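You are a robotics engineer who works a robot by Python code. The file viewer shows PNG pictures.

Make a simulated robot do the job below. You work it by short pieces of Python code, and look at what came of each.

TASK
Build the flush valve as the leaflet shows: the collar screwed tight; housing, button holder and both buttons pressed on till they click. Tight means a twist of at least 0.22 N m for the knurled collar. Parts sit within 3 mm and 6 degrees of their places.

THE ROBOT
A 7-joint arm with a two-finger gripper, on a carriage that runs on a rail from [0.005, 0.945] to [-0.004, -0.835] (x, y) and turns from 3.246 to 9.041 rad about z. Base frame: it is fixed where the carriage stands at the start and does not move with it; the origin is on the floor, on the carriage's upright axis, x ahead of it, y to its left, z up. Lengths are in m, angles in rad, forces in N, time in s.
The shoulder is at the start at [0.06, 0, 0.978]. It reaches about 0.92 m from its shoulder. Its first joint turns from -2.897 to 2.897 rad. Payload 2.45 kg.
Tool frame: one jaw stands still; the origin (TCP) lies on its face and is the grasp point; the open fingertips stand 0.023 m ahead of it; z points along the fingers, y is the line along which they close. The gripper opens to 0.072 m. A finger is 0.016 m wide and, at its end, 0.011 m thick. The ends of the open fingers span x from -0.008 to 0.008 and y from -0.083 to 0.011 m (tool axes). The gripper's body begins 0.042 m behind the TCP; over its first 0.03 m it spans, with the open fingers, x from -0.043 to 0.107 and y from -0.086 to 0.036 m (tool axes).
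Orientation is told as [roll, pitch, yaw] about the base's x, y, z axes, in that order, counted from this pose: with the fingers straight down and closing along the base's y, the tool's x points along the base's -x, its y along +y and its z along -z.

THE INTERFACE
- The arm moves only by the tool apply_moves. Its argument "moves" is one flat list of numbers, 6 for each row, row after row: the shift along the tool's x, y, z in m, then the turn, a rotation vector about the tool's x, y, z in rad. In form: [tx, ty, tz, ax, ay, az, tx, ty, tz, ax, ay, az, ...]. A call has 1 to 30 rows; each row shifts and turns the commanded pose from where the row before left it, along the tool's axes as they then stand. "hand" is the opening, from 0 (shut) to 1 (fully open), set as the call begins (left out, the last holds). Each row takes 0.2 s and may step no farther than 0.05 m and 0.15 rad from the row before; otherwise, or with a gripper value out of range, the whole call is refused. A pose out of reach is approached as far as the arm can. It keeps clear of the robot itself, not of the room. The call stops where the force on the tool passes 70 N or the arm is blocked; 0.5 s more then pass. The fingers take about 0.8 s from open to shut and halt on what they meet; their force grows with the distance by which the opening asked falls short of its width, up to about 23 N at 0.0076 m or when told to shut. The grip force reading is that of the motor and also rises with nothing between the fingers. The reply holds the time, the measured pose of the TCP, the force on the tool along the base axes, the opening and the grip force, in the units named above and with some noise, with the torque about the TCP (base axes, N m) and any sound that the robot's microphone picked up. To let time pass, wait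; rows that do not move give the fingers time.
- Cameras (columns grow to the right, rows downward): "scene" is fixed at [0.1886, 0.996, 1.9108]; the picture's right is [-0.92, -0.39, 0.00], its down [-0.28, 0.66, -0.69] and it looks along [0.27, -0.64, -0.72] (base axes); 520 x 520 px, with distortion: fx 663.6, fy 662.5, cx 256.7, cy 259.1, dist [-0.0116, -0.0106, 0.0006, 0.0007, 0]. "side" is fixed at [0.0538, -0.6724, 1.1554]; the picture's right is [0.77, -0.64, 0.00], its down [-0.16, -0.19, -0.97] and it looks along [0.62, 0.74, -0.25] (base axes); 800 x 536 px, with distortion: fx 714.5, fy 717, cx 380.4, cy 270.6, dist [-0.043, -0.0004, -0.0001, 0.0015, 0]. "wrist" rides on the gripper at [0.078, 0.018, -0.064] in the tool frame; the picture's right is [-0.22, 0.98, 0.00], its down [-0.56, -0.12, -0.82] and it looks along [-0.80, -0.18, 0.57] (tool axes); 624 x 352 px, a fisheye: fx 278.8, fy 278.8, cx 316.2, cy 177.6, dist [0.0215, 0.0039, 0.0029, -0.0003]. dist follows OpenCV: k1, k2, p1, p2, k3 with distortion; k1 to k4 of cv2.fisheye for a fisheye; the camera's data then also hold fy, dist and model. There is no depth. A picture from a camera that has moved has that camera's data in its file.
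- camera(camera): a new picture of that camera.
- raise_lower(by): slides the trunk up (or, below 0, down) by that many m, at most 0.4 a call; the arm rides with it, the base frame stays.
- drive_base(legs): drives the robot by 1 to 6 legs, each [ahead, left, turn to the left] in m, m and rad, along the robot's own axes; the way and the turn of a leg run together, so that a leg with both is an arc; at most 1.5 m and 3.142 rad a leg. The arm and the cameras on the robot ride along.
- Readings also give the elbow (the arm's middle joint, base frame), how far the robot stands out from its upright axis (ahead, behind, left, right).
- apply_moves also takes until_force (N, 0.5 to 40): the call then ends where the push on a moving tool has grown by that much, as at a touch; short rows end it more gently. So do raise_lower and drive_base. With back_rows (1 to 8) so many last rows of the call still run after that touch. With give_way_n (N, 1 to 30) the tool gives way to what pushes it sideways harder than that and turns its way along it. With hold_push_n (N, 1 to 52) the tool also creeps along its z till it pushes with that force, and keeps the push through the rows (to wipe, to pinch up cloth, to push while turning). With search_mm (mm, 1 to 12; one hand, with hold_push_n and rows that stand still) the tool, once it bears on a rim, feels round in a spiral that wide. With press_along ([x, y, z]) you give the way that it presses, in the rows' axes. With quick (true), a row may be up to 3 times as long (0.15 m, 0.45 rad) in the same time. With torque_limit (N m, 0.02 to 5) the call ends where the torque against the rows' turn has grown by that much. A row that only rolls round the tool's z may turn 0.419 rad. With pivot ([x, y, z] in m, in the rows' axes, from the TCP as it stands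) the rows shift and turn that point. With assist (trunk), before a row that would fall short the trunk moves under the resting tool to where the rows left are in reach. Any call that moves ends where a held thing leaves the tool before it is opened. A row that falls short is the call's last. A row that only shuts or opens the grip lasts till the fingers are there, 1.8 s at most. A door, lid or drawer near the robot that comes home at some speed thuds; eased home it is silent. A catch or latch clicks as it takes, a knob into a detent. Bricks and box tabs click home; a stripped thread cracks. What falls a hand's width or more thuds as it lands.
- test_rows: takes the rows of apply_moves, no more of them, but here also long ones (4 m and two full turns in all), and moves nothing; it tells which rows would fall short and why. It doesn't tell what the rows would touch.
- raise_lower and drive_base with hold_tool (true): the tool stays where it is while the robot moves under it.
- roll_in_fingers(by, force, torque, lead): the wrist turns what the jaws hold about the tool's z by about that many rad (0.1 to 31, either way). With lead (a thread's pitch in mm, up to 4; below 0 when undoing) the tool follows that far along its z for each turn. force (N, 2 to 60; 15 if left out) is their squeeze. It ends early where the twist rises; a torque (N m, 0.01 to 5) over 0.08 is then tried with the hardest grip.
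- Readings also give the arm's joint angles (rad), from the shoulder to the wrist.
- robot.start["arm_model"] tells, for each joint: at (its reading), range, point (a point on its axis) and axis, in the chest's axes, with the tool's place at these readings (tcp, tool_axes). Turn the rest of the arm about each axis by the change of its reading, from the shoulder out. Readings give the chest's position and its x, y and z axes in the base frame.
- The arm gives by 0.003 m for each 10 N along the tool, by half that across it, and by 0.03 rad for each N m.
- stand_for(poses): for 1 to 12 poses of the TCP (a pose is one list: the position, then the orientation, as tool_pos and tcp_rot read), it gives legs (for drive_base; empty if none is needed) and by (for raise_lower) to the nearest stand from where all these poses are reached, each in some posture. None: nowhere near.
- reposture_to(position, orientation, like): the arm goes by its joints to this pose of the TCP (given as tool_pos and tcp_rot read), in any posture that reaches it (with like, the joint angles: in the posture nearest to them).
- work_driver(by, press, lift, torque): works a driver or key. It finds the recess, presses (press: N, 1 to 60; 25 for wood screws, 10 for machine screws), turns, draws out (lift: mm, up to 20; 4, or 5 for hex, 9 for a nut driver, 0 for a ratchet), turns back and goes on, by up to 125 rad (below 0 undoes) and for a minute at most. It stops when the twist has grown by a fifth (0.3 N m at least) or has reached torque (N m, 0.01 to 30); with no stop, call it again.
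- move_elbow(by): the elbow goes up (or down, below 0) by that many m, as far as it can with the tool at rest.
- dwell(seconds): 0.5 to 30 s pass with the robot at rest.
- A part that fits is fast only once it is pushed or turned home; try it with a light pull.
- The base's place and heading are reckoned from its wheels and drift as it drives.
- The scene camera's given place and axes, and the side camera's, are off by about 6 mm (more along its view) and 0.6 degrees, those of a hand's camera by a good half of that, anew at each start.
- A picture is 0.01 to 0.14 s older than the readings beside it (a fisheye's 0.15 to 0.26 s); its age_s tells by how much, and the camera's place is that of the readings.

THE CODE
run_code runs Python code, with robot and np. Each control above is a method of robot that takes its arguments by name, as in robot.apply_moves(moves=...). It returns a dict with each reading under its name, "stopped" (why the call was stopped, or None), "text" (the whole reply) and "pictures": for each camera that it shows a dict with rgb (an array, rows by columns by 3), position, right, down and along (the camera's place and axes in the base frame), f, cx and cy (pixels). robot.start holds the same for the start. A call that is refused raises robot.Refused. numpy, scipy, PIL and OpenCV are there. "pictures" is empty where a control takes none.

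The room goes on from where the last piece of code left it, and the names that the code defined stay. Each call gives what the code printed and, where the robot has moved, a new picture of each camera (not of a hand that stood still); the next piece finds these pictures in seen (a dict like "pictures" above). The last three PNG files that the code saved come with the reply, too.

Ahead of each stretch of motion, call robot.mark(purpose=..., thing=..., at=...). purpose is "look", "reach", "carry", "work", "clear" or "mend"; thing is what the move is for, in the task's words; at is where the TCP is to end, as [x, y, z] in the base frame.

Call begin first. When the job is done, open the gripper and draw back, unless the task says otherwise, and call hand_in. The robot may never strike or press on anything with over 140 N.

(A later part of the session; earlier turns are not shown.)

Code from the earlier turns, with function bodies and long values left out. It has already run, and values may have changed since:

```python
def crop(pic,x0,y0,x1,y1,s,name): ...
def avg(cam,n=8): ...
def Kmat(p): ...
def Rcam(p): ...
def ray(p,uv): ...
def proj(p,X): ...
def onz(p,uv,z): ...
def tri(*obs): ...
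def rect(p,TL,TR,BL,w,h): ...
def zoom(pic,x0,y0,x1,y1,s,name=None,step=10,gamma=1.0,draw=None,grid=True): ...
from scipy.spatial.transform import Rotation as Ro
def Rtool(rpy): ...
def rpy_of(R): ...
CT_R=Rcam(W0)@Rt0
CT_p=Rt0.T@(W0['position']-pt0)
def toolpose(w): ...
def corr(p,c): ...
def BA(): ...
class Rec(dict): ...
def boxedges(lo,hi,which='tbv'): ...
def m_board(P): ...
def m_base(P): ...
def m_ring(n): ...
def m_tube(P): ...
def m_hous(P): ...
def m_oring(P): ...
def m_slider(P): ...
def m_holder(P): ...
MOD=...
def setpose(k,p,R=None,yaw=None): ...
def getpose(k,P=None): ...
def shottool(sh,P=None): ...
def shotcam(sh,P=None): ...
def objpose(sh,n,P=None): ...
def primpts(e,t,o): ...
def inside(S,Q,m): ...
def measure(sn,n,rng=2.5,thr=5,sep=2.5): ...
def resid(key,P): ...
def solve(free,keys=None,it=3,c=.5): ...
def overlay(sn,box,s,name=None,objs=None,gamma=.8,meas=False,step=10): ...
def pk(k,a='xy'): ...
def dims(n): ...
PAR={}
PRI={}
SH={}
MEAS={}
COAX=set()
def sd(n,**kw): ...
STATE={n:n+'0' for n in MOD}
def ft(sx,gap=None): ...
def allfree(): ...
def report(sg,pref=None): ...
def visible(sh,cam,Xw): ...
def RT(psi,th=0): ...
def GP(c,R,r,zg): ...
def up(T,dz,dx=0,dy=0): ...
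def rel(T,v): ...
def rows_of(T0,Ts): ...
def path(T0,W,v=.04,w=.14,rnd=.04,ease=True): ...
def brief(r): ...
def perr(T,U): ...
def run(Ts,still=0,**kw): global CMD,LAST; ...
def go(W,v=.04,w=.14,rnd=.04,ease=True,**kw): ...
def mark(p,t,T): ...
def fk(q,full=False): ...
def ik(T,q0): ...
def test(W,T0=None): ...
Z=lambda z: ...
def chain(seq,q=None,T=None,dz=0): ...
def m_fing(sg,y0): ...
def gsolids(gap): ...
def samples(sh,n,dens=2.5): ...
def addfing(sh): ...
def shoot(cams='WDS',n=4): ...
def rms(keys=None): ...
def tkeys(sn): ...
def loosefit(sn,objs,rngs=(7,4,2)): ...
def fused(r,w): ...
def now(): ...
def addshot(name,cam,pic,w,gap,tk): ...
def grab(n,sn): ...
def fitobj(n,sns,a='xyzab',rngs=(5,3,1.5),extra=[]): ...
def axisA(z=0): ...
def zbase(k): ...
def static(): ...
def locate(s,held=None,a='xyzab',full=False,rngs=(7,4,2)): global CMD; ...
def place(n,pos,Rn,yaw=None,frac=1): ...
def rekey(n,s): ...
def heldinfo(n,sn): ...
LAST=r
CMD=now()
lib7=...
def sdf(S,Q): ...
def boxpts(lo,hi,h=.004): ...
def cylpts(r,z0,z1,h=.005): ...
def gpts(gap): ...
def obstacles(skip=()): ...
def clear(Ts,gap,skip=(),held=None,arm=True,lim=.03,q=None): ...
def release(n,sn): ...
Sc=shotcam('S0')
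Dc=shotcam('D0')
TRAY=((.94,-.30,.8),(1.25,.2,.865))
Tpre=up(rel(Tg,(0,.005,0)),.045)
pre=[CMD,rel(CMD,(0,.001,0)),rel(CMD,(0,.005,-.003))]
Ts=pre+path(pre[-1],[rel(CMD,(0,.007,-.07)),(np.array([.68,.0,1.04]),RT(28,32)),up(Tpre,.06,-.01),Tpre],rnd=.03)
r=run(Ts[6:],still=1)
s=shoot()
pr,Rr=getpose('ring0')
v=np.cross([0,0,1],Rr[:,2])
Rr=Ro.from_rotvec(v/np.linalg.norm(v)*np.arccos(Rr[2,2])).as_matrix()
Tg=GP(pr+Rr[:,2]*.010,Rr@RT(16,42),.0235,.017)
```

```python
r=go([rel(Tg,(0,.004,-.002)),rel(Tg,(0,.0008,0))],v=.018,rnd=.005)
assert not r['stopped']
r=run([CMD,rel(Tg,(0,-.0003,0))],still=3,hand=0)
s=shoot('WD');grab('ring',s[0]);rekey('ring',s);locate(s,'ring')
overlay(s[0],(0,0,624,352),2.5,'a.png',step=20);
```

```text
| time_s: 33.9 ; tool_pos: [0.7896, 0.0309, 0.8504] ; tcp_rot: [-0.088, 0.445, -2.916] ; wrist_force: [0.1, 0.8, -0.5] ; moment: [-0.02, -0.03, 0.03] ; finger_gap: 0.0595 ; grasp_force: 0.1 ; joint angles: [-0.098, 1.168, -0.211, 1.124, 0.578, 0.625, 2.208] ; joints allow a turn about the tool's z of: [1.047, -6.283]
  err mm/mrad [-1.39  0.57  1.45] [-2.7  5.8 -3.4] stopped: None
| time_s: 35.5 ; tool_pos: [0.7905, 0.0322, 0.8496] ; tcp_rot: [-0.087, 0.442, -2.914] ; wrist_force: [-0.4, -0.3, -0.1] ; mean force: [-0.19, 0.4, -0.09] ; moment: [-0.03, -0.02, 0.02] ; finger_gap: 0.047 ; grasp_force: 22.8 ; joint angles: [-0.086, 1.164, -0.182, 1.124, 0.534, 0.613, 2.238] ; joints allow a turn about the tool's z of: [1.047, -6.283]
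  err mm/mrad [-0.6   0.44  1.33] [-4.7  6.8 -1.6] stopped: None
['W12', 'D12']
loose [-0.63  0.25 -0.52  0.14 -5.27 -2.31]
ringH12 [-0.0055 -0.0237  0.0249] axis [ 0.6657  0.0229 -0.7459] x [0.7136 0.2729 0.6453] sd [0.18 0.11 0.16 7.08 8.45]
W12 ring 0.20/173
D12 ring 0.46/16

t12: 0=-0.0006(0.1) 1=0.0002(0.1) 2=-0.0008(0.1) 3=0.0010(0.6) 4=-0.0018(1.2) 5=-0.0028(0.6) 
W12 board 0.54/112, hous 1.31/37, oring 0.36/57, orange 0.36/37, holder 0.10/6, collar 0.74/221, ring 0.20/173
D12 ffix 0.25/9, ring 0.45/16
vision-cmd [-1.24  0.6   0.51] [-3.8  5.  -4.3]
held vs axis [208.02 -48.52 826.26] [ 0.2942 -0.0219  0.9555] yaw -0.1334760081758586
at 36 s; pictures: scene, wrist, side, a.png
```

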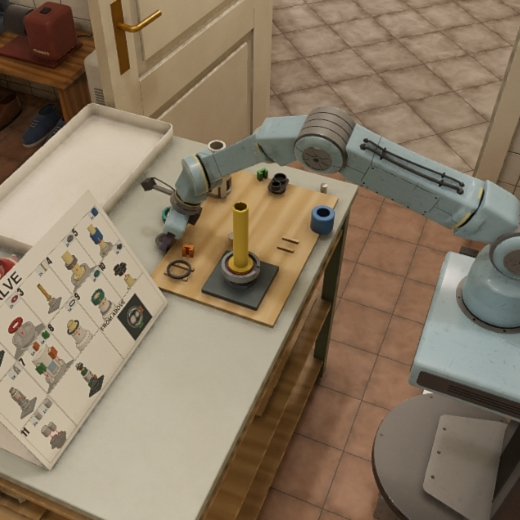

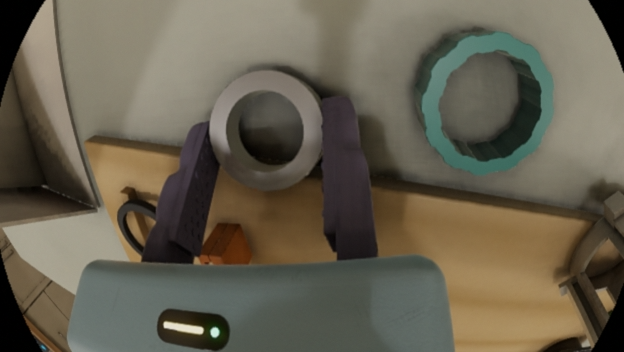

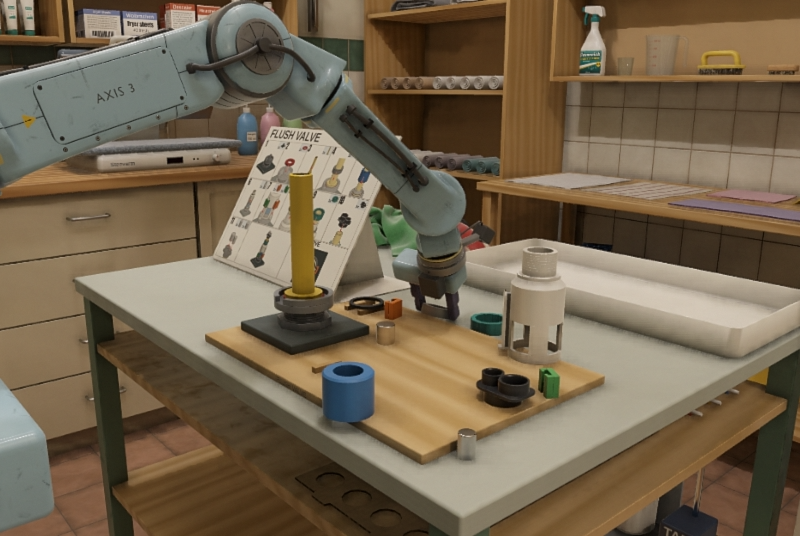

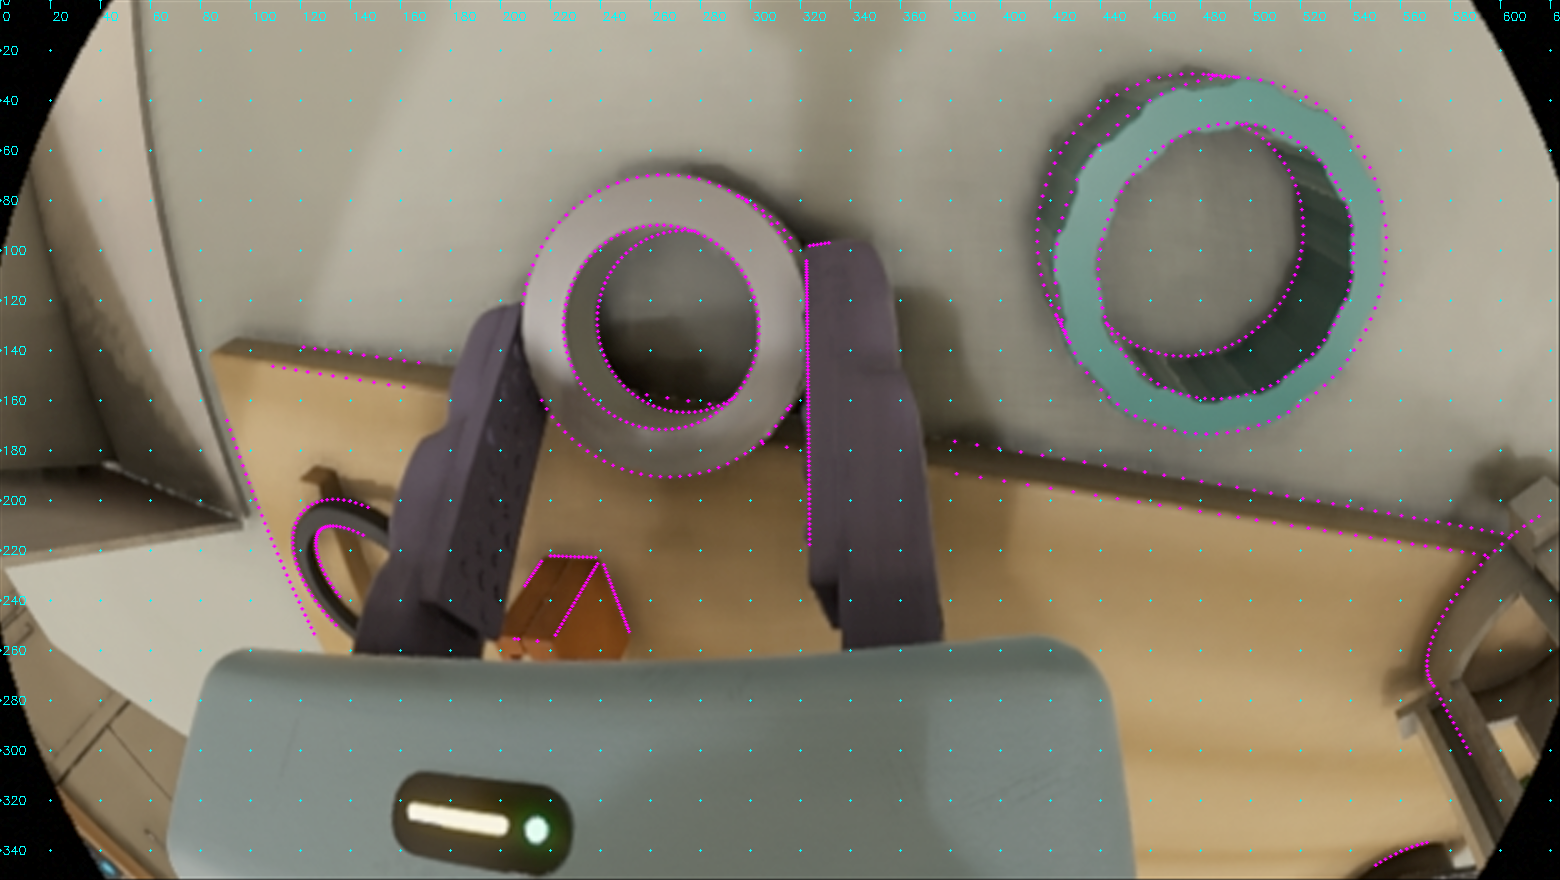

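```python
_clear=clear
def clear(Ts,gap,skip=(),held=None,arm=True,lim=.03,q=None,need=None,ignore=()):
    G=gpts(gap);O=obstacles(skip);best={}
    if held:
        p,R=getpose(STATE[held]);G['held']=p+np.concatenate([boxpts(s[1],s[2]) if s[0]=='box' else cylpts(s[5],s[3],s[4])+[s[1],s[2],0] for s in MOD[held](PAR)[1]])@R.T
    q=np.array(LAST['joint angles']) if q is None else q;dz=LAST['chest position'][2]-.9774;emax=0;q6=9
    for i,T in enumerate(Ts):
        Wp={g:(T[0]+Q@T[1].T,0) for g,Q in G.items()}
        if i:
            U=Ts[i-1];Wp={g:(np.r_[Wp[g][0],(Wp[g][0]+U[0]+Q@U[1].T)/2],0) for g,Q in G.items()}
        if arm:
            q,e=ik(up(T,-dz),q);emax=max(e,emax);q6=min(q6,abs(q[5]));J=fk(q,True)[1]+Z(dz);Wp['forearm']=(np.linspace(J[3],J[5],40),.055)
        for g,(Q,rad) in Wp.items():
            for n,((p,R),S) in O.items():
                if sdf(S,((Q.mean(0)-p)@R)[None])[0]>.3: continue
                d=sdf(S,(Q-p)@R).min()-rad
                if d<best.get((g,n),(lim,))[0]:best[(g,n)]=(d,i)
    print('q',np.round(q,2),'ikerr %.3f minq6 %.2f'%(emax,q6),'n',len(Ts),'; '.join('%s-%s %.1f@%d'%(*k,v[0]*1000,v[1]) for k,v in sorted(best.items(),key=lambda kv:kv[1])))
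    if need is not None:
        assert emax<.01 and all(v[0]>=(max(need,.012) if k[0]=='forearm' else need) for k,v in best.items() if '%s-%s'%k not in ignore),'too close'
    return q
def tubetop(dz=0):
    p,R=getpose(STATE['tube']);return axisA(p[2]+PAR['tube.h']+dz)
T=place('ring',tubetop(.006),RT(70,42),frac=0)
Ts=path(CMD,[up(CMD,.08,0,-.005),place('ring',(.68,.04,1.075),RT(45,38),frac=0),up(T,.03),T],rnd=.06)
q=clear(Ts,.047,held='ring',need=.003,ignore=('held-board','held-table'))
clear(path(T,[up(T,-.165)],v=.02),.047,q=q)
mark('carry','grey ring',T)
r=run(Ts,still=1)
s=shoot();rekey('ring',s);locate(s,'ring',full=True)
overlay(s[0],(0,0,624,352),2.5,'a.png',step=20);overlay(s[1],(250,120,360,220),9,'b.png');
```

```text
q [0.34 0.54 0.4  1.8  0.55 0.86 1.12] ikerr 0.000 minq6 0.63 n 13 fmov-tube 9.8@12; held-tube 10.1@12; ffix-tube 10.4@12; held-table 15.1@0; held-board 15.6@0; fmov-board 15.8@0; ffix-table 20.0@0; ffix-board 24.2@0; fmov-table 24.5@0; ffix-collar 26.0@0
q [0.42 0.87 0.51 1.88 0.79 0.48 0.86] ikerr 0.000 minq6 0.48 n 11 ffix-tube 1.5@10; fmov-tube 1.6@10; ffix-base 2.8@10; fmov-base 2.8@10; ffix-seal 5.7@10; fmov-seal 5.7@10; cam-tube 8.5@10; body-tube 10.6@10; wrist-tube 27.4@10
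| time_s: 38.7 ; tool_pos: [0.5982, 0.0862, 1.0818] ; tcp_rot: [-0.001, 0.729, -1.919] ; wrist_force: [-0.2, -0.2, -1.3] ; moment: [-0.04, -0.02, 0.01] ; finger_gap: 0.047 ; grasp_force: 22.3 ; joint angles: [0.328, 0.534, 0.382, 1.792, 0.543, 0.866, 1.119] ; joints allow a turn about the tool's z of: [2.269, -5.411]
  err mm/mrad [-0.03 -0.45  2.04] [-4.1  1.8  1.3] stopped: None
['W13', 'D13', 'S13']
loose [-0.3   0.92 -0.31 -1.55 -1.34 -1.36]
ringH13 [-0.0055 -0.0239  0.0251] axis [ 0.664   0.0288 -0.7471] x [0.7138 0.2729 0.645 ] sd [0.14 0.11 0.11 6.74 7.95]
W13 ring 0.37/187
D13 ring 0.30/13
S13 ring 0.30/38

wrist: 0=-0.0033(0.1) 1=0.0002(0.3) 2=0.0070(0.2) 3=-0.0030(0.6) 4=0.0021(0.7) 5=-0.0105(0.6) f=-0.0014(0.4) 
board0: x=0.6198(0.2) y=-0.0284(0.2) z=0.8311(0.4) c=0.0028(0.8) 
base0: x=0.5803(0.2) y=0.1070(0.2) z=0.0020(0.1) c=-0.0011(1.0) 
t13: 0=0.0000(0.2) 1=0.0006(0.3) 2=0.0000(0.3) 3=-0.0011(0.8) 4=-0.0002(0.8) 5=-0.0011(0.7) 
W13 board 0.26/172, base 0.16/95, tube 0.32/61, hous 0.18/124, oring 0.17/96, orange 0.29/23, seal 0.90/7, collar 0.25/100, bigb 0.22/29, ring 0.32/187
D13 ffix 0.37/18, ring 0.24/13
S13 ring 0.21/38
vision-cmd [-0.01  0.17  2.05] [-5.2  1.6  0.2]
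held vs axis [  -0.25    0.33 1059.39] [ 0.0184 -0.0107  0.9998] yaw 54.16848131857141
at 39 s; pictures: scene, wrist, side, a.png, b.png
```

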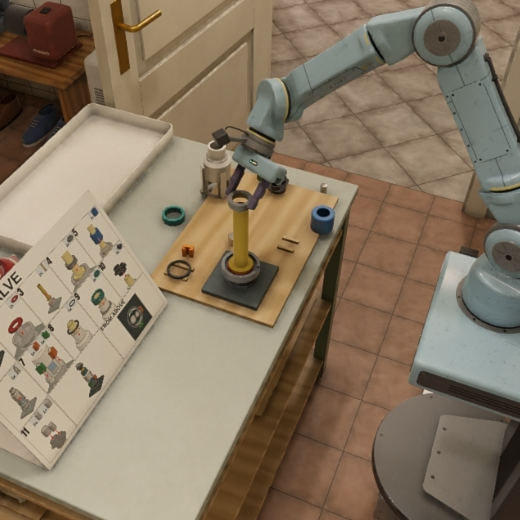

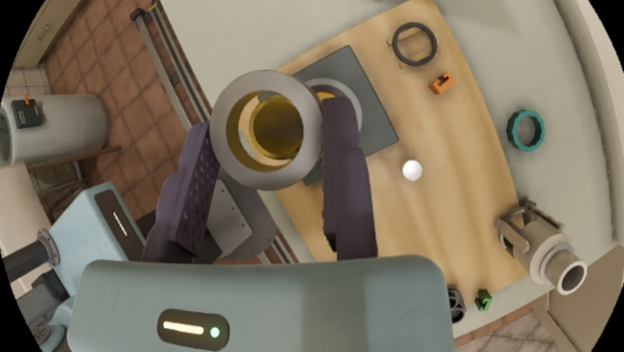

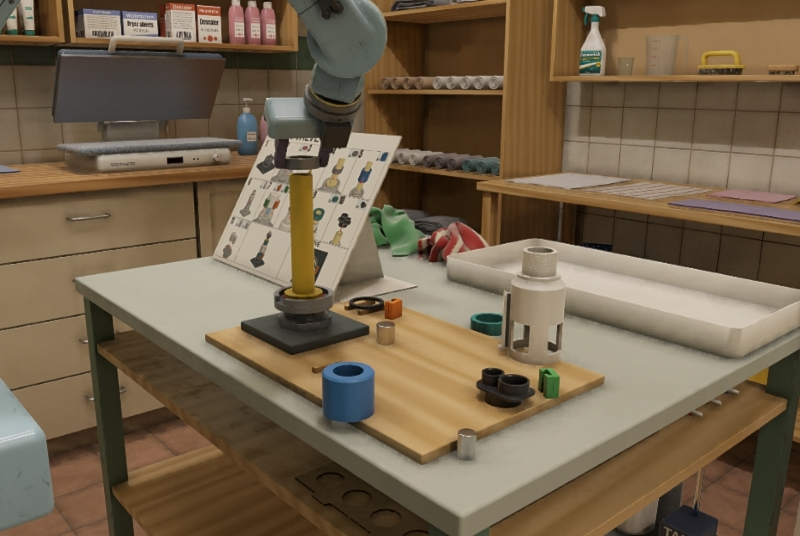

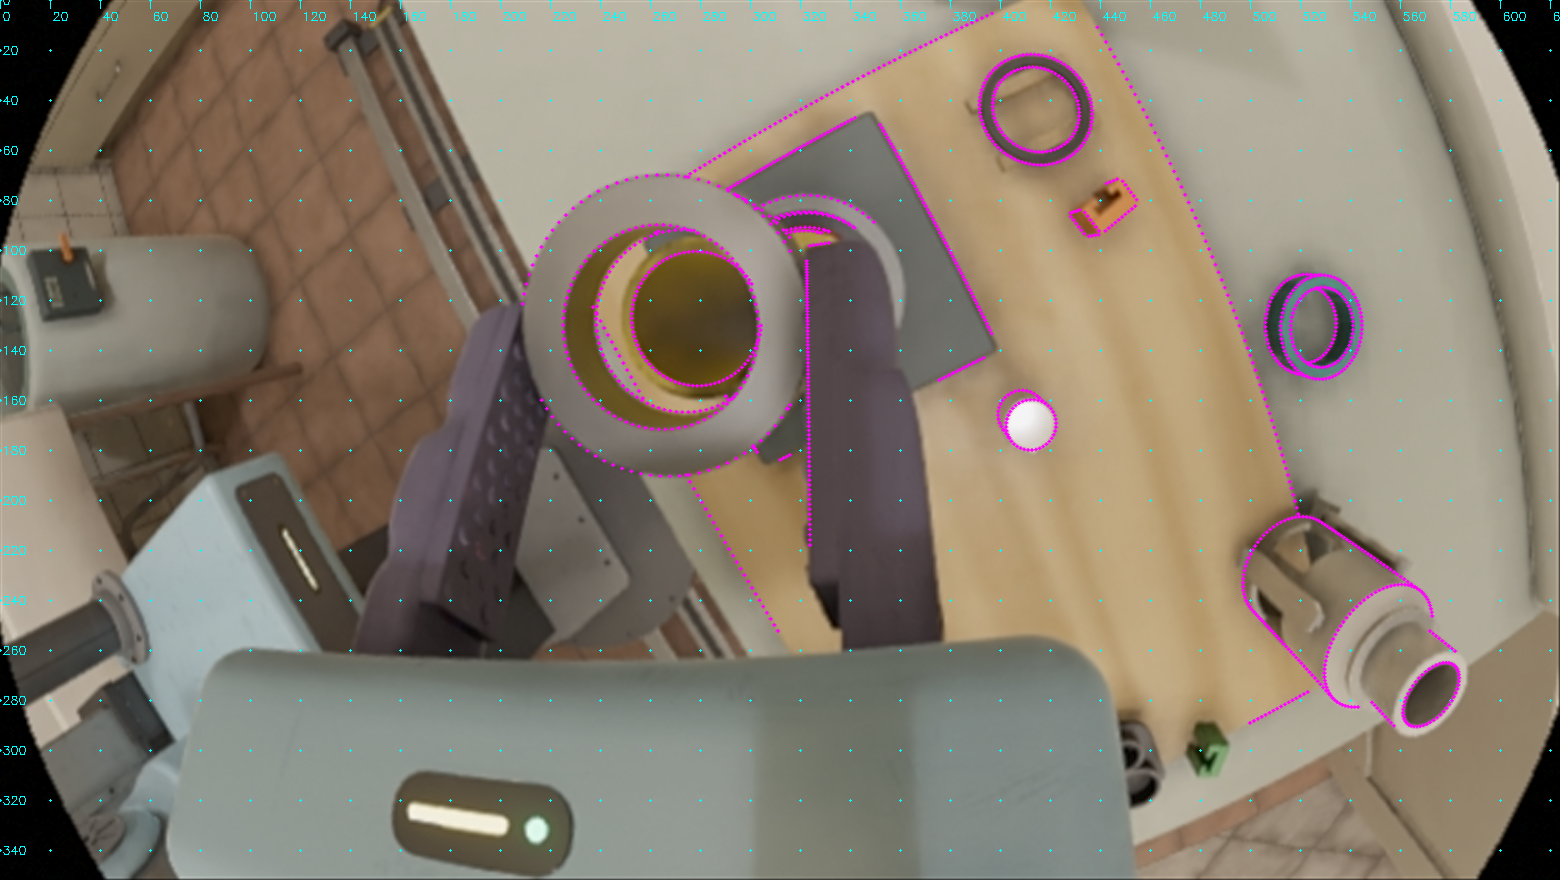

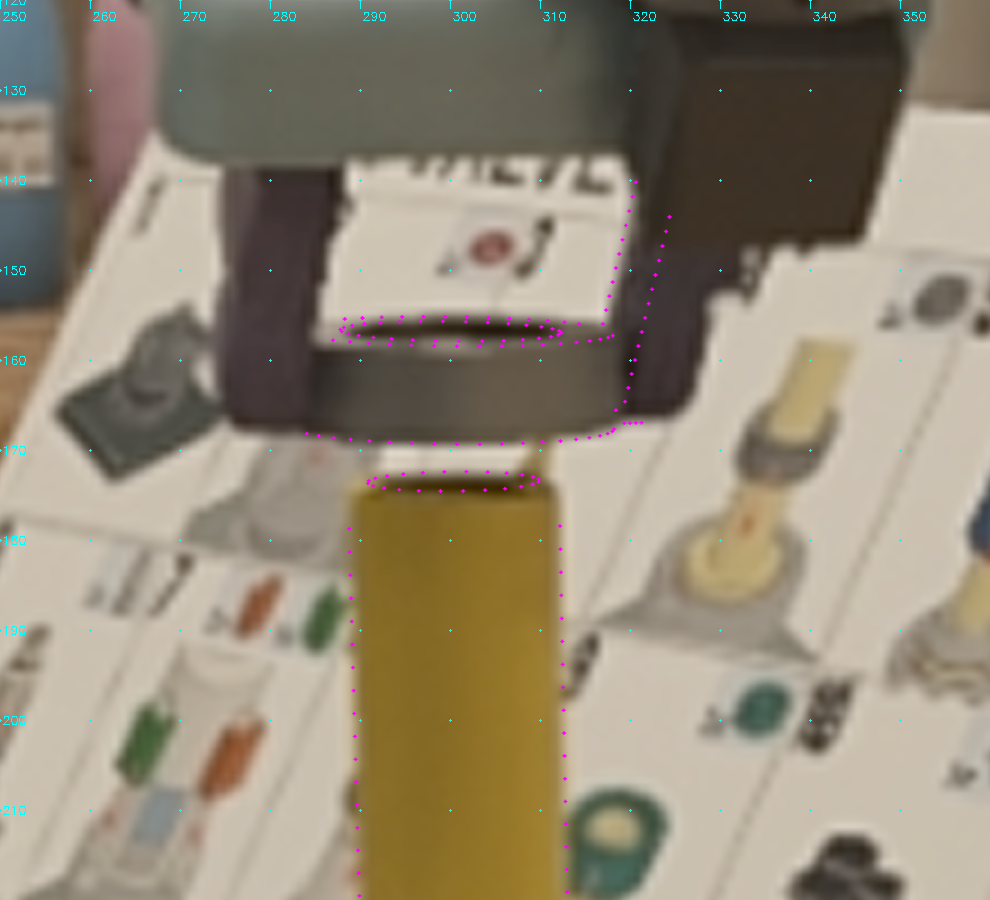

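```python
zfl=getpose(STATE['tube'])[0][2]+PAR['tube.hf'];print(zfl)
T1=place('ring',tubetop(.003),RT(70,42),frac=.6);T2=place('ring',tubetop(-.02),RT(70,42),frac=.6);T3=place('ring',axisA(zfl+.005),RT(70,42),frac=.6)
mark('carry','grey ring',T3)
r=run([T1]+path(T1,[T2],v=.005,ease=False),until_force=6)
assert not r['stopped']
r=go([T3],v=.016)
s=shoot('WD');rekey('ring',s);locate(s,'ring')
overlay(s[0],(0,0,624,352),2.5,'a.png',step=20);overlay(s[1],(230,140,380,340),6,'b.png');
```

```text
0.8907260807856222
| time_s: 40.4 ; tool_pos: [0.5978, 0.0862, 1.0536] ; tcp_rot: [0.012, 0.735, -1.912] ; wrist_force: [-0.6, -0.2, -0.7] ; moment: [-0.01, -0.02, -0.02] ; finger_gap: 0.047 ; grasp_force: 22.4 ; joint angles: [0.346, 0.578, 0.401, 1.829, 0.606, 0.792, 1.056] ; joints allow a turn about the tool's z of: [2.269, -5.411]
  err mm/mrad [-0.87 -1.63 -0.48] [8.5 2.  0.6] stopped: None
| time_s: 43.0 ; tool_pos: [0.5984, 0.0857, 0.9177] ; tcp_rot: [0.012, 0.735, -1.913] ; wrist_force: [0.3, 0.2, -0.7] ; moment: [-0.03, -0.01, 0.01] ; finger_gap: 0.047 ; grasp_force: 22.6 ; joint angles: [0.412, 0.864, 0.506, 1.878, 0.799, 0.482, 0.843] ; joints allow a turn about the tool's z of: [2.618, -5.585]
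  err mm/mrad [ 0.22 -0.91 -0.7 ] [ 7.6  1.6 -0.1] stopped: None
['W14', 'D14']
loose [ 0.05  0.9  -0.23 -0.91  2.22 -0.2 ]
ringH14 [-0.0053 -0.0234  0.0251] axis [ 0.645  -0.0117 -0.7641] x [0.7371 0.2732 0.6181] sd [ 0.25  0.21  0.15 12.66 13.9 ]
W14 ring 0.21/73
D14 ring 0.22/19

t14: 0=0.0000(0.1) 1=0.0009(0.0) 2=-0.0003(0.1) 3=-0.0006(0.5) 4=0.0019(0.5) 5=-0.0002(0.3) 
W14 board 0.25/90, base 0.19/283, tube 0.45/70, hous 0.47/35, oring 0.33/58, orange 0.20/50, seal 0.60/18, collar 0.49/69, bigb 0.66/42, ring 0.21/73
D14 ffix 0.24/8, ring 0.20/19
vision-cmd [ 0.26 -0.04 -0.95] [ 7.   3.5 -0.3]
held vs axis [  0.77   0.14 895.14] [-0.0291 -0.0241  0.9993] yaw 54.13241090013728
at 43 s; pictures: scene, wrist, side, a.png, b.png
```

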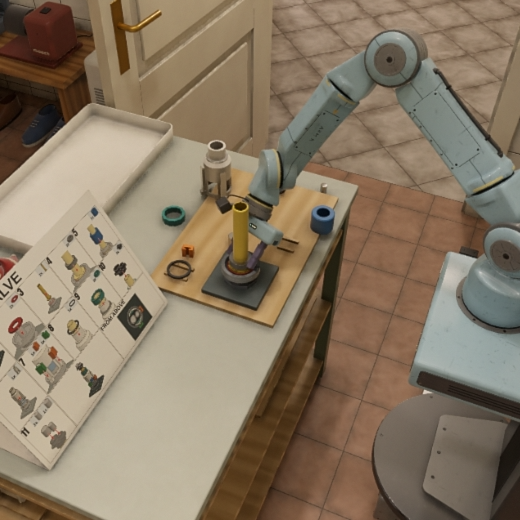

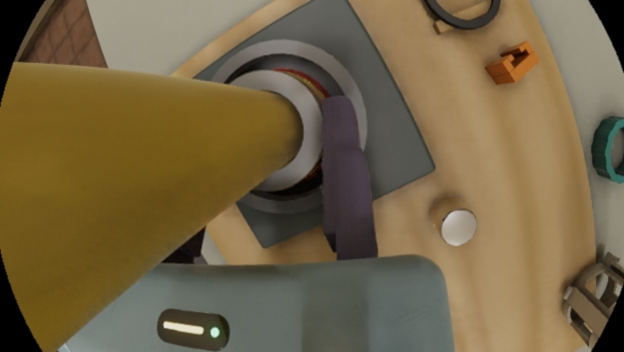

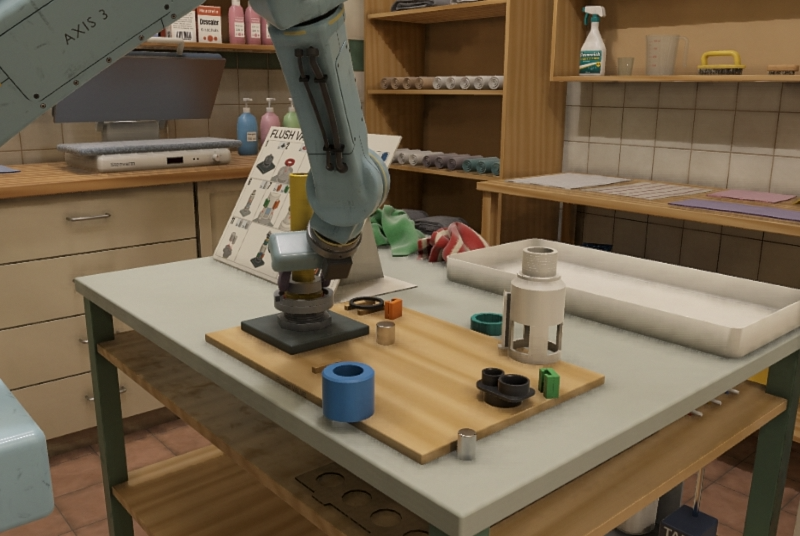

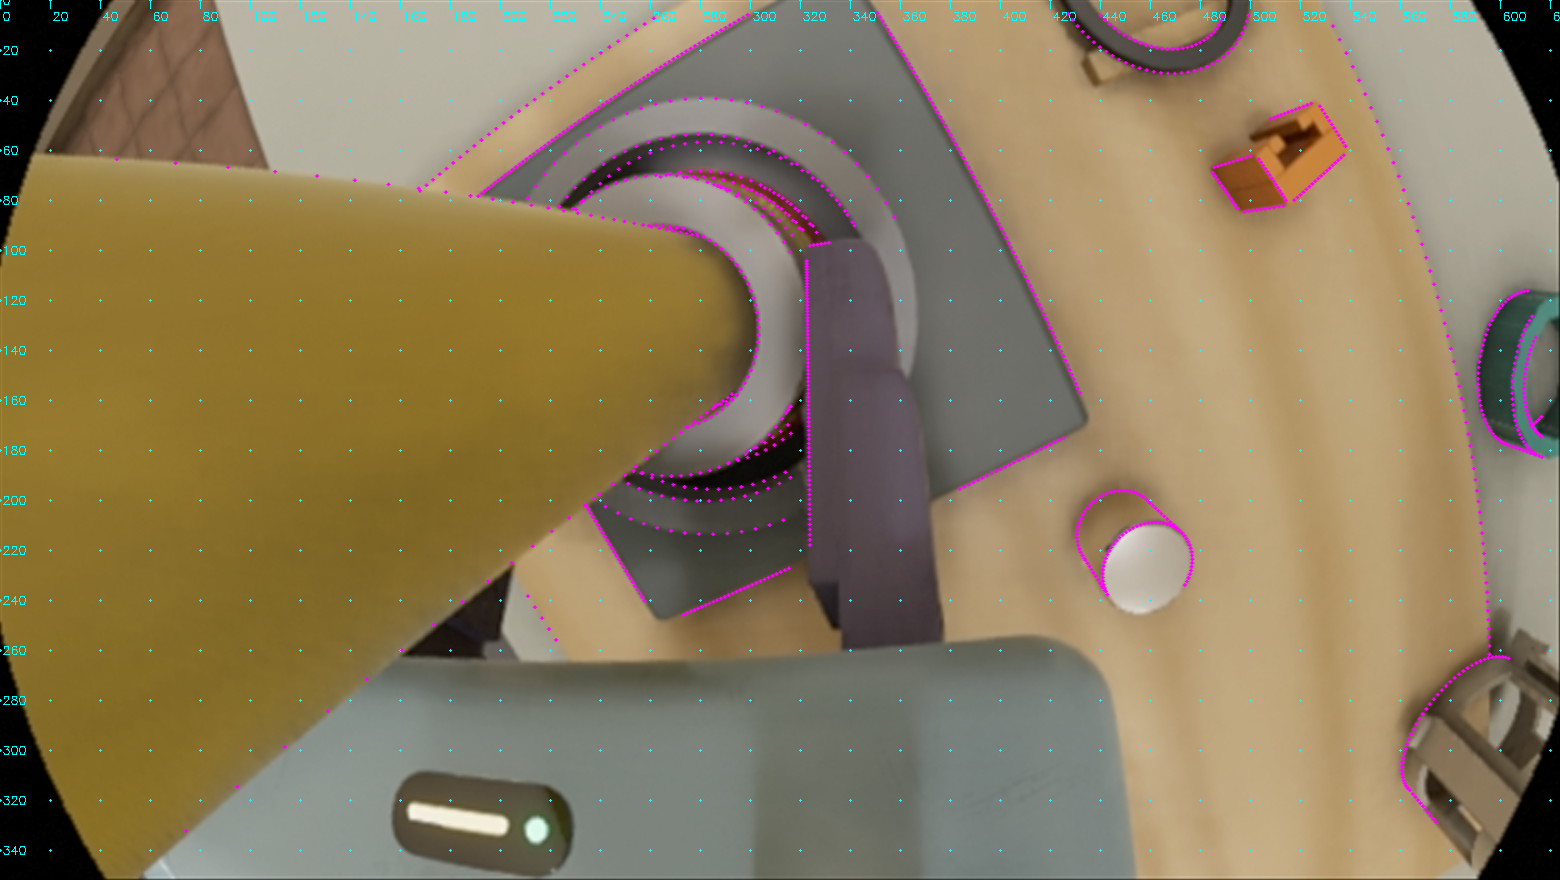

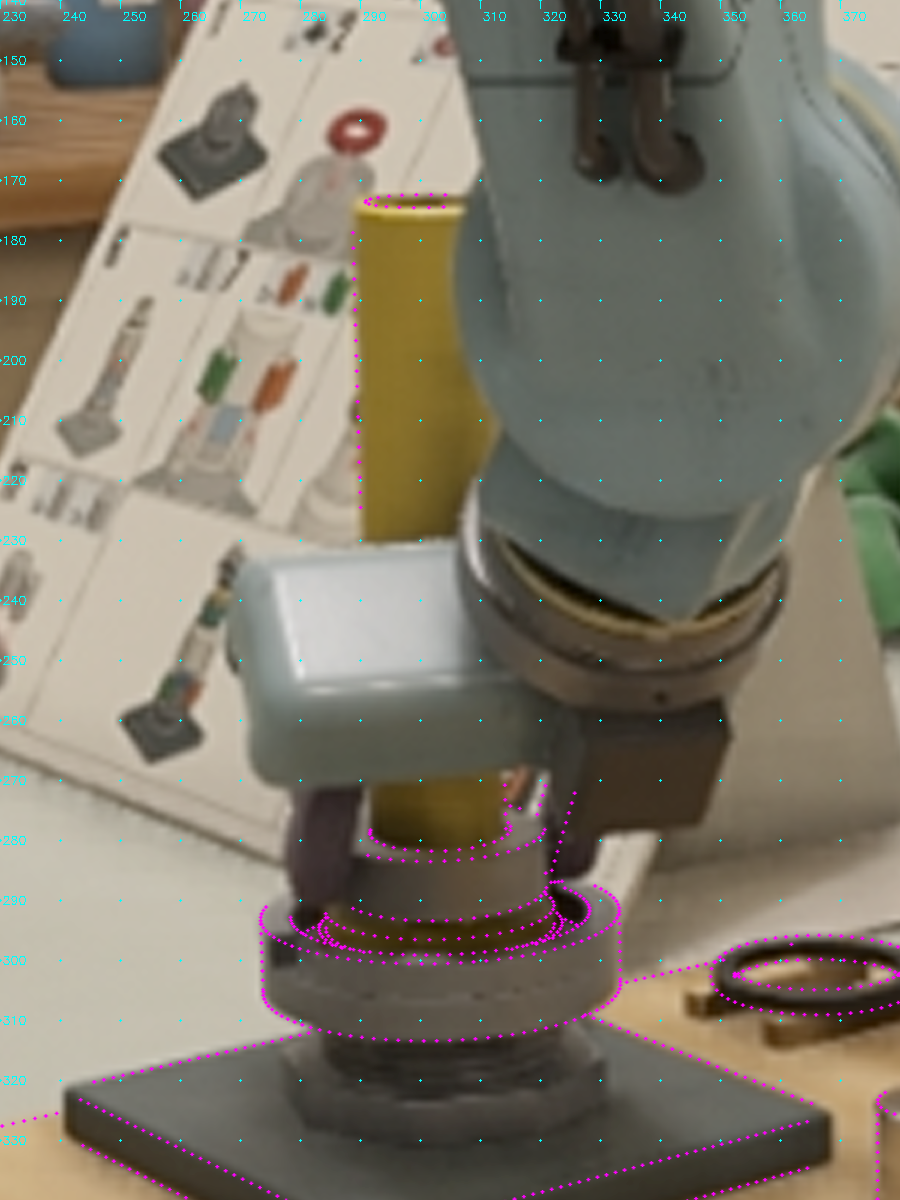

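```python
setpose('ringP',(0,0,zfl-PAR['board0:z']));COAX.add('ringP');STATE['ring']='ringP'
pf,_=getpose('float0')
Tg=GP(pf+Z(.028),RT(70,42),PAR['float.ro'],.014)
Tpre=up(rel(Tg,(0,.006,0)),.04)
pre=[CMD,rel(CMD,(0,.001,0)),rel(CMD,(0,.004,-.003))]
Ts=pre+path(pre[-1],[rel(CMD,(0,.007,-.07)),up(Tpre,.04,.003,.01),Tpre],rnd=.04)
clear(Ts[2:],.066,need=.002)
mark('clear','grey ring',Ts[4])
r=run(Ts[:5],hand=.069/.072)
mark('reach','blue float',Tg)
r=run(Ts[5:],still=1)
s=shoot();locate(s)
fitobj('ring',s[1:],a='xyz',rngs=(2,1.5));print(zfl)
overlay(s[0],(0,0,624,352),2.5,'a.png',step=20);
```

```text
q [0.87 0.83 0.39 1.94 0.47 0.83 0.54] ikerr 0.000 minq6 0.50 n 11 ffix-ring 4.2@0; ffix-tube 7.0@0; fmov-base 7.3@0; ffix-base 7.7@0; ffix-seal 10.7@0; cam-tube 11.8@0; body-tube 12.5@0; fmov-float 12.7@10; ffix-float 13.0@10; fmov-tube 13.6@0; fmov-ring 14.3@0; fmov-seal 14.7@0
| time_s: 44.9 ; tool_pos: [0.592, 0.0547, 0.9563] ; tcp_rot: [0.027, 0.733, -1.901] ; wrist_force: [0.6, 0.7, 0.3] ; moment: [0.01, 0.0, 0.01] ; finger_gap: 0.069 ; grasp_force: 0.0 ; joint angles: [0.459, 0.766, 0.473, 1.899, 0.73, 0.593, 0.846] ; joints allow a turn about the tool's z of: [2.618, -5.411]
  err mm/mrad [-0.74  0.18  2.02] [ -4.6 -12.2   1.1] stopped: None
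| time_s: 46.8 ; tool_pos: [0.5031, -0.1477, 0.91] ; tcp_rot: [0.012, 0.736, -1.91] ; wrist_force: [-0.4, 0.3, -0.1] ; moment: [0.03, -0.01, 0.0] ; finger_gap: 0.069 ; grasp_force: 0.1 ; joint angles: [0.866, 0.829, 0.391, 1.941, 0.482, 0.827, 0.527] ; joints allow a turn about the tool's z of: [4.014, -4.887]
  err mm/mrad [0.62 1.14 1.11] [-0.2 -9.3  1. ] stopped: None
['W15', 'D15', 'S15']
loose [ 1.85  0.2   4.31 -4.86 11.31 -2.45]

t15: 0=0.0010(0.1) 1=0.0001(0.1) 2=0.0034(0.2) 3=-0.0016(1.6) 4=0.0016(1.3) 5=-0.0021(0.5) 
W15 board 0.77/54, green 0.28/34, holder 0.85/160, float 0.58/170
D15 ffix 0.78/9
vision-cmd [1.58 1.27 4.5 ] [-1.8 -7.7 -1.1]
ringP [0.5806 0.1073 0.8914] axis [0. 0. 1.] x [1. 0. 0.] sd [0.23 0.3  0.18]
D15 ring 0.18/26
S15 ring 0.24/32
0.8907260807856222
at 47 s; pictures: scene, wrist, side, a.png
```

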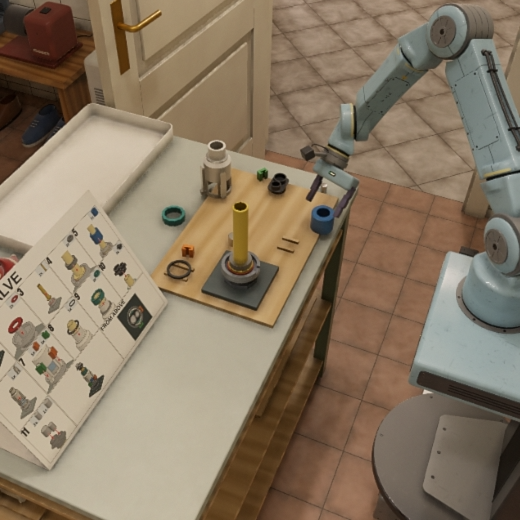

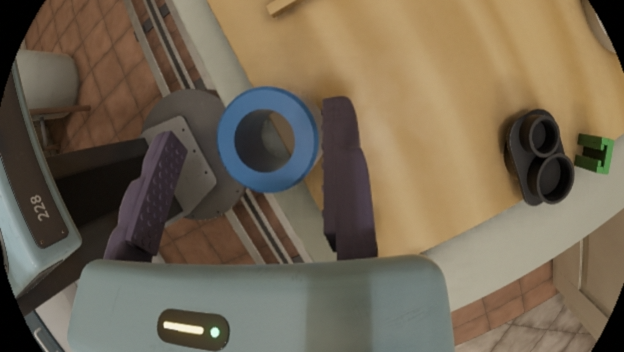

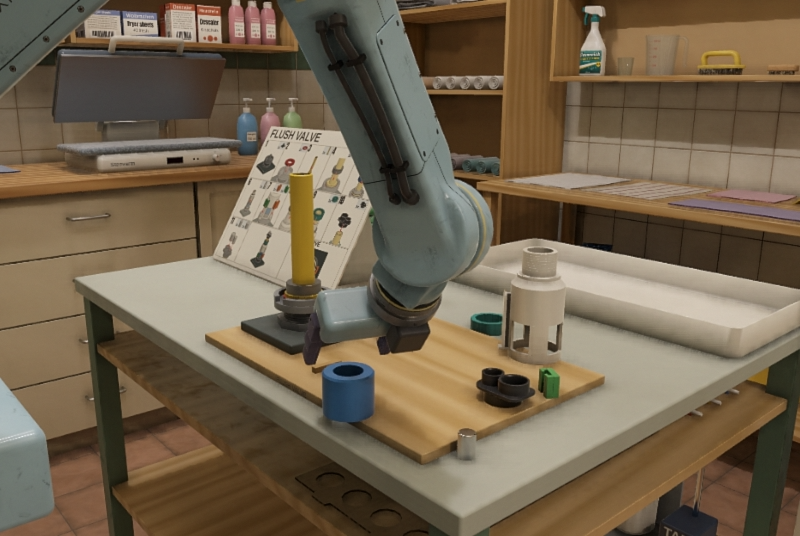

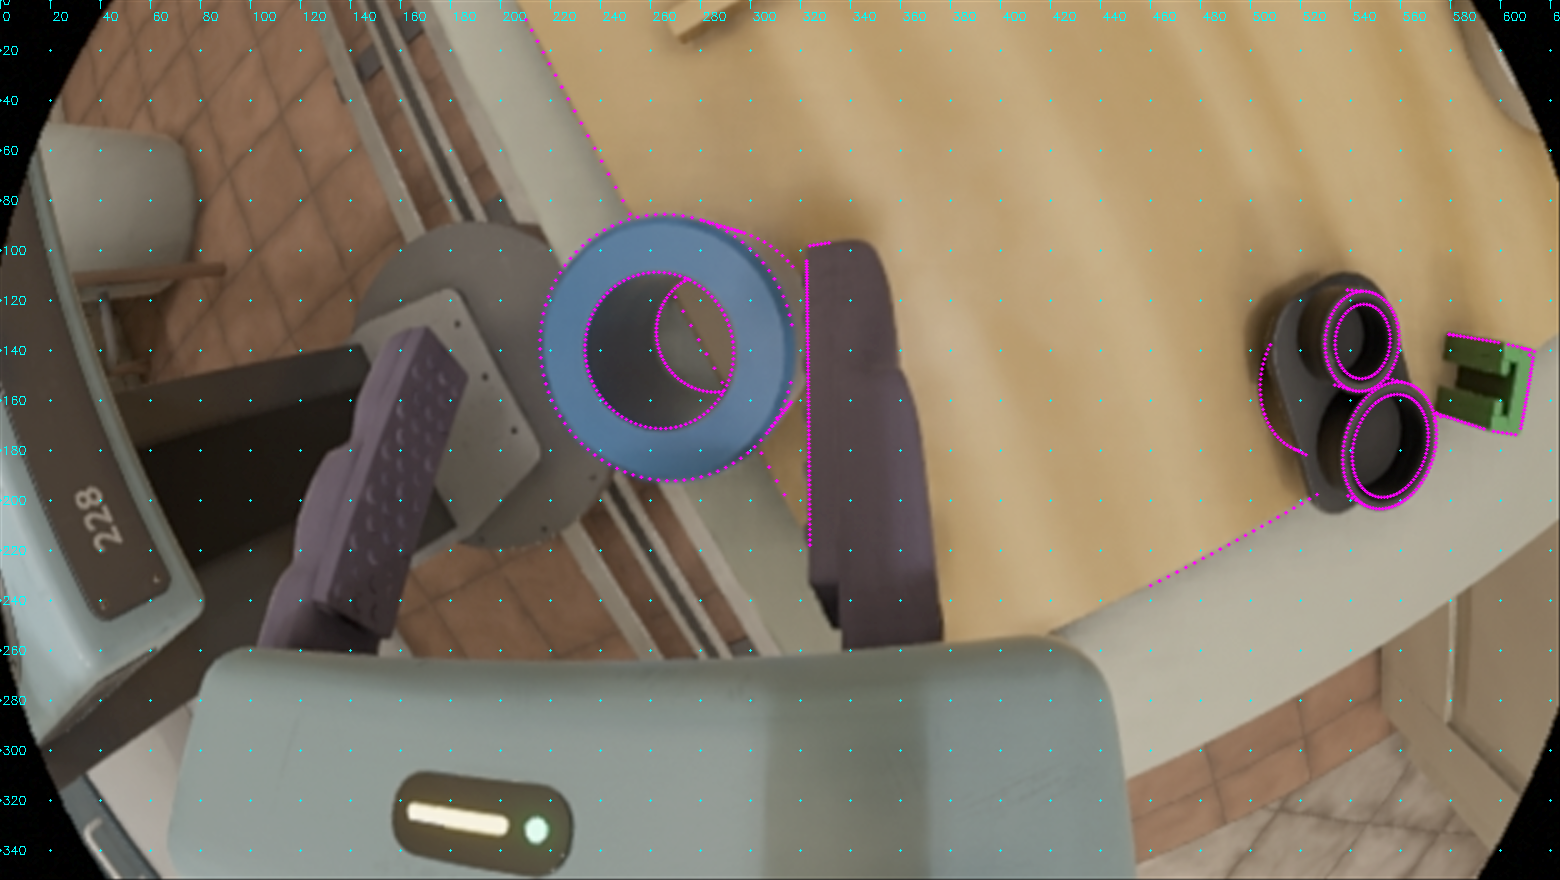

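```python
def loosen(sn):
    for i,k in enumerate(tkeys(sn)): PRI[k]=(0,.003 if i<3 else .008)
    for n in('ffix','fmov'): MEAS.pop(('D'+sn[1:],n),None)
loosen(s[0])
for it in range(2):
    sg=solve(allfree(),it=2)
    for n in('board','green','holder','float'): measure(s[0],n,2)
sg=solve(allfree(),it=1)
report(sg,['t15','holder','green','sl','float']);rms([k for k in MEAS if k[0]==s[0]])
CMD=now()
pf,_=getpose('float0');Tg=GP(pf+Z(.028),RT(70,42),PAR['float.ro'],.014)
Ts=path(CMD,[rel(Tg,(0,.006,-.002)),rel(Tg,(0,.0012,0))],v=.018,rnd=.005)
clear(Ts,.069,need=0)
r=run(Ts)
r=run([CMD,CMD,rel(Tg,(0,.0002,0))],still=2,hand=0)
s=shoot('WD');grab('float',s[0]);rekey('float',s);locate(s,'float')
overlay(s[0],(0,0,624,352),2.5,'a.png',step=20);
```

```text
float0: x=0.4744(0.3) y=-0.1294(0.3) 
holder0: x=0.6198(0.3) y=-0.2168(0.3) c=0.0085(5.6) 
green0: x=0.6709(0.3) y=-0.2387(0.3) c=-0.0330(7.5) 
float: ro=0.0273(0.1) ri=0.0159(0.1) h=0.0456(0.1) 
sl: w=0.0244(0.1) d=0.0143(0.1) h=0.0259(0.1) 
holder: h=0.0287(0.1) xs=0.0158(0.2) xb=-0.0133(0.2) rs=0.0096(0.1) rb=0.0137(0.1) t=0.0027(0.1) ro=0.0205(0.1) 
t15: 0=0.0014(0.3) 1=0.0002(0.4) 2=0.0040(0.3) 3=-0.0044(2.9) 4=0.0077(2.2) 5=-0.0023(1.0) 
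W15 board 0.26/54, green 0.22/34, holder 0.50/176, float 0.43/172
q [0.87 0.92 0.39 1.94 0.51 0.75 0.49] ikerr 0.000 minq6 0.75 n 5 ffix-float 1.2@4; fmov-float 8.3@1; ffix-board 16.0@4; body-float 26.0@4; ffix-table 27.0@4; fmov-table 27.0@4
| time_s: 48.0 ; tool_pos: [0.4994, -0.1478, 0.8699] ; tcp_rot: [0.005, 0.729, -1.919] ; wrist_force: [0.1, -0.1, -0.4] ; moment: [-0.01, 0.0, 0.02] ; finger_gap: 0.069 ; grasp_force: 0.1 ; joint angles: [0.867, 0.915, 0.384, 1.943, 0.517, 0.747, 0.487] ; joints allow a turn about the tool's z of: [4.014, -4.887]
  err mm/mrad [ 0.61 -0.5   0.14] [-5.3 -1.6 -1.7] stopped: None
| time_s: 49.6 ; tool_pos: [0.4981, -0.1492, 0.8706] ; tcp_rot: [0.0, 0.732, -1.918] ; wrist_force: [0.2, 0.6, -0.5] ; mean force: [-0.28, -0.13, 0.12] ; moment: [0.01, -0.03, 0.01] ; finger_gap: 0.0536 ; grasp_force: 22.6 ; joint angles: [0.869, 0.915, 0.386, 1.944, 0.517, 0.75, 0.485] ; joints allow a turn about the tool's z of: [4.014, -4.887]
  err mm/mrad [ 0.65 -1.44  0.85] [-1.  -0.2  1.3] stopped: None
['W16', 'D16']
loose [ 0.57 -1.12 -0.72  0.33  8.9   1.79]
floatH16 [-0.0181 -0.0279  0.0357] axis [ 0.6624  0.023  -0.7488] x [0.2408 0.9399 0.242 ] sd [0.2  0.18 0.19 4.71 5.  ]
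W16 float 0.40/185
D16 float 0.57/37

t16: 0=-0.0001(0.1) 1=-0.0005(0.2) 2=-0.0011(0.2) 3=-0.0010(1.5) 4=-0.0005(1.6) 5=0.0010(1.0) 
W16 board 0.26/41, holder 0.35/142, float 0.32/185
D16 ffix 0.69/3, float 0.38/37
vision-cmd [ 0.51 -1.92 -0.25] [-1.9 -0.8  2.3]
held vs axis [-105.56 -237.31  830.58] [ 0.0203 -0.0124  0.9997] yaw 0.0617846837899794
at 50 s; pictures: scene, wrist, side, a.png
```

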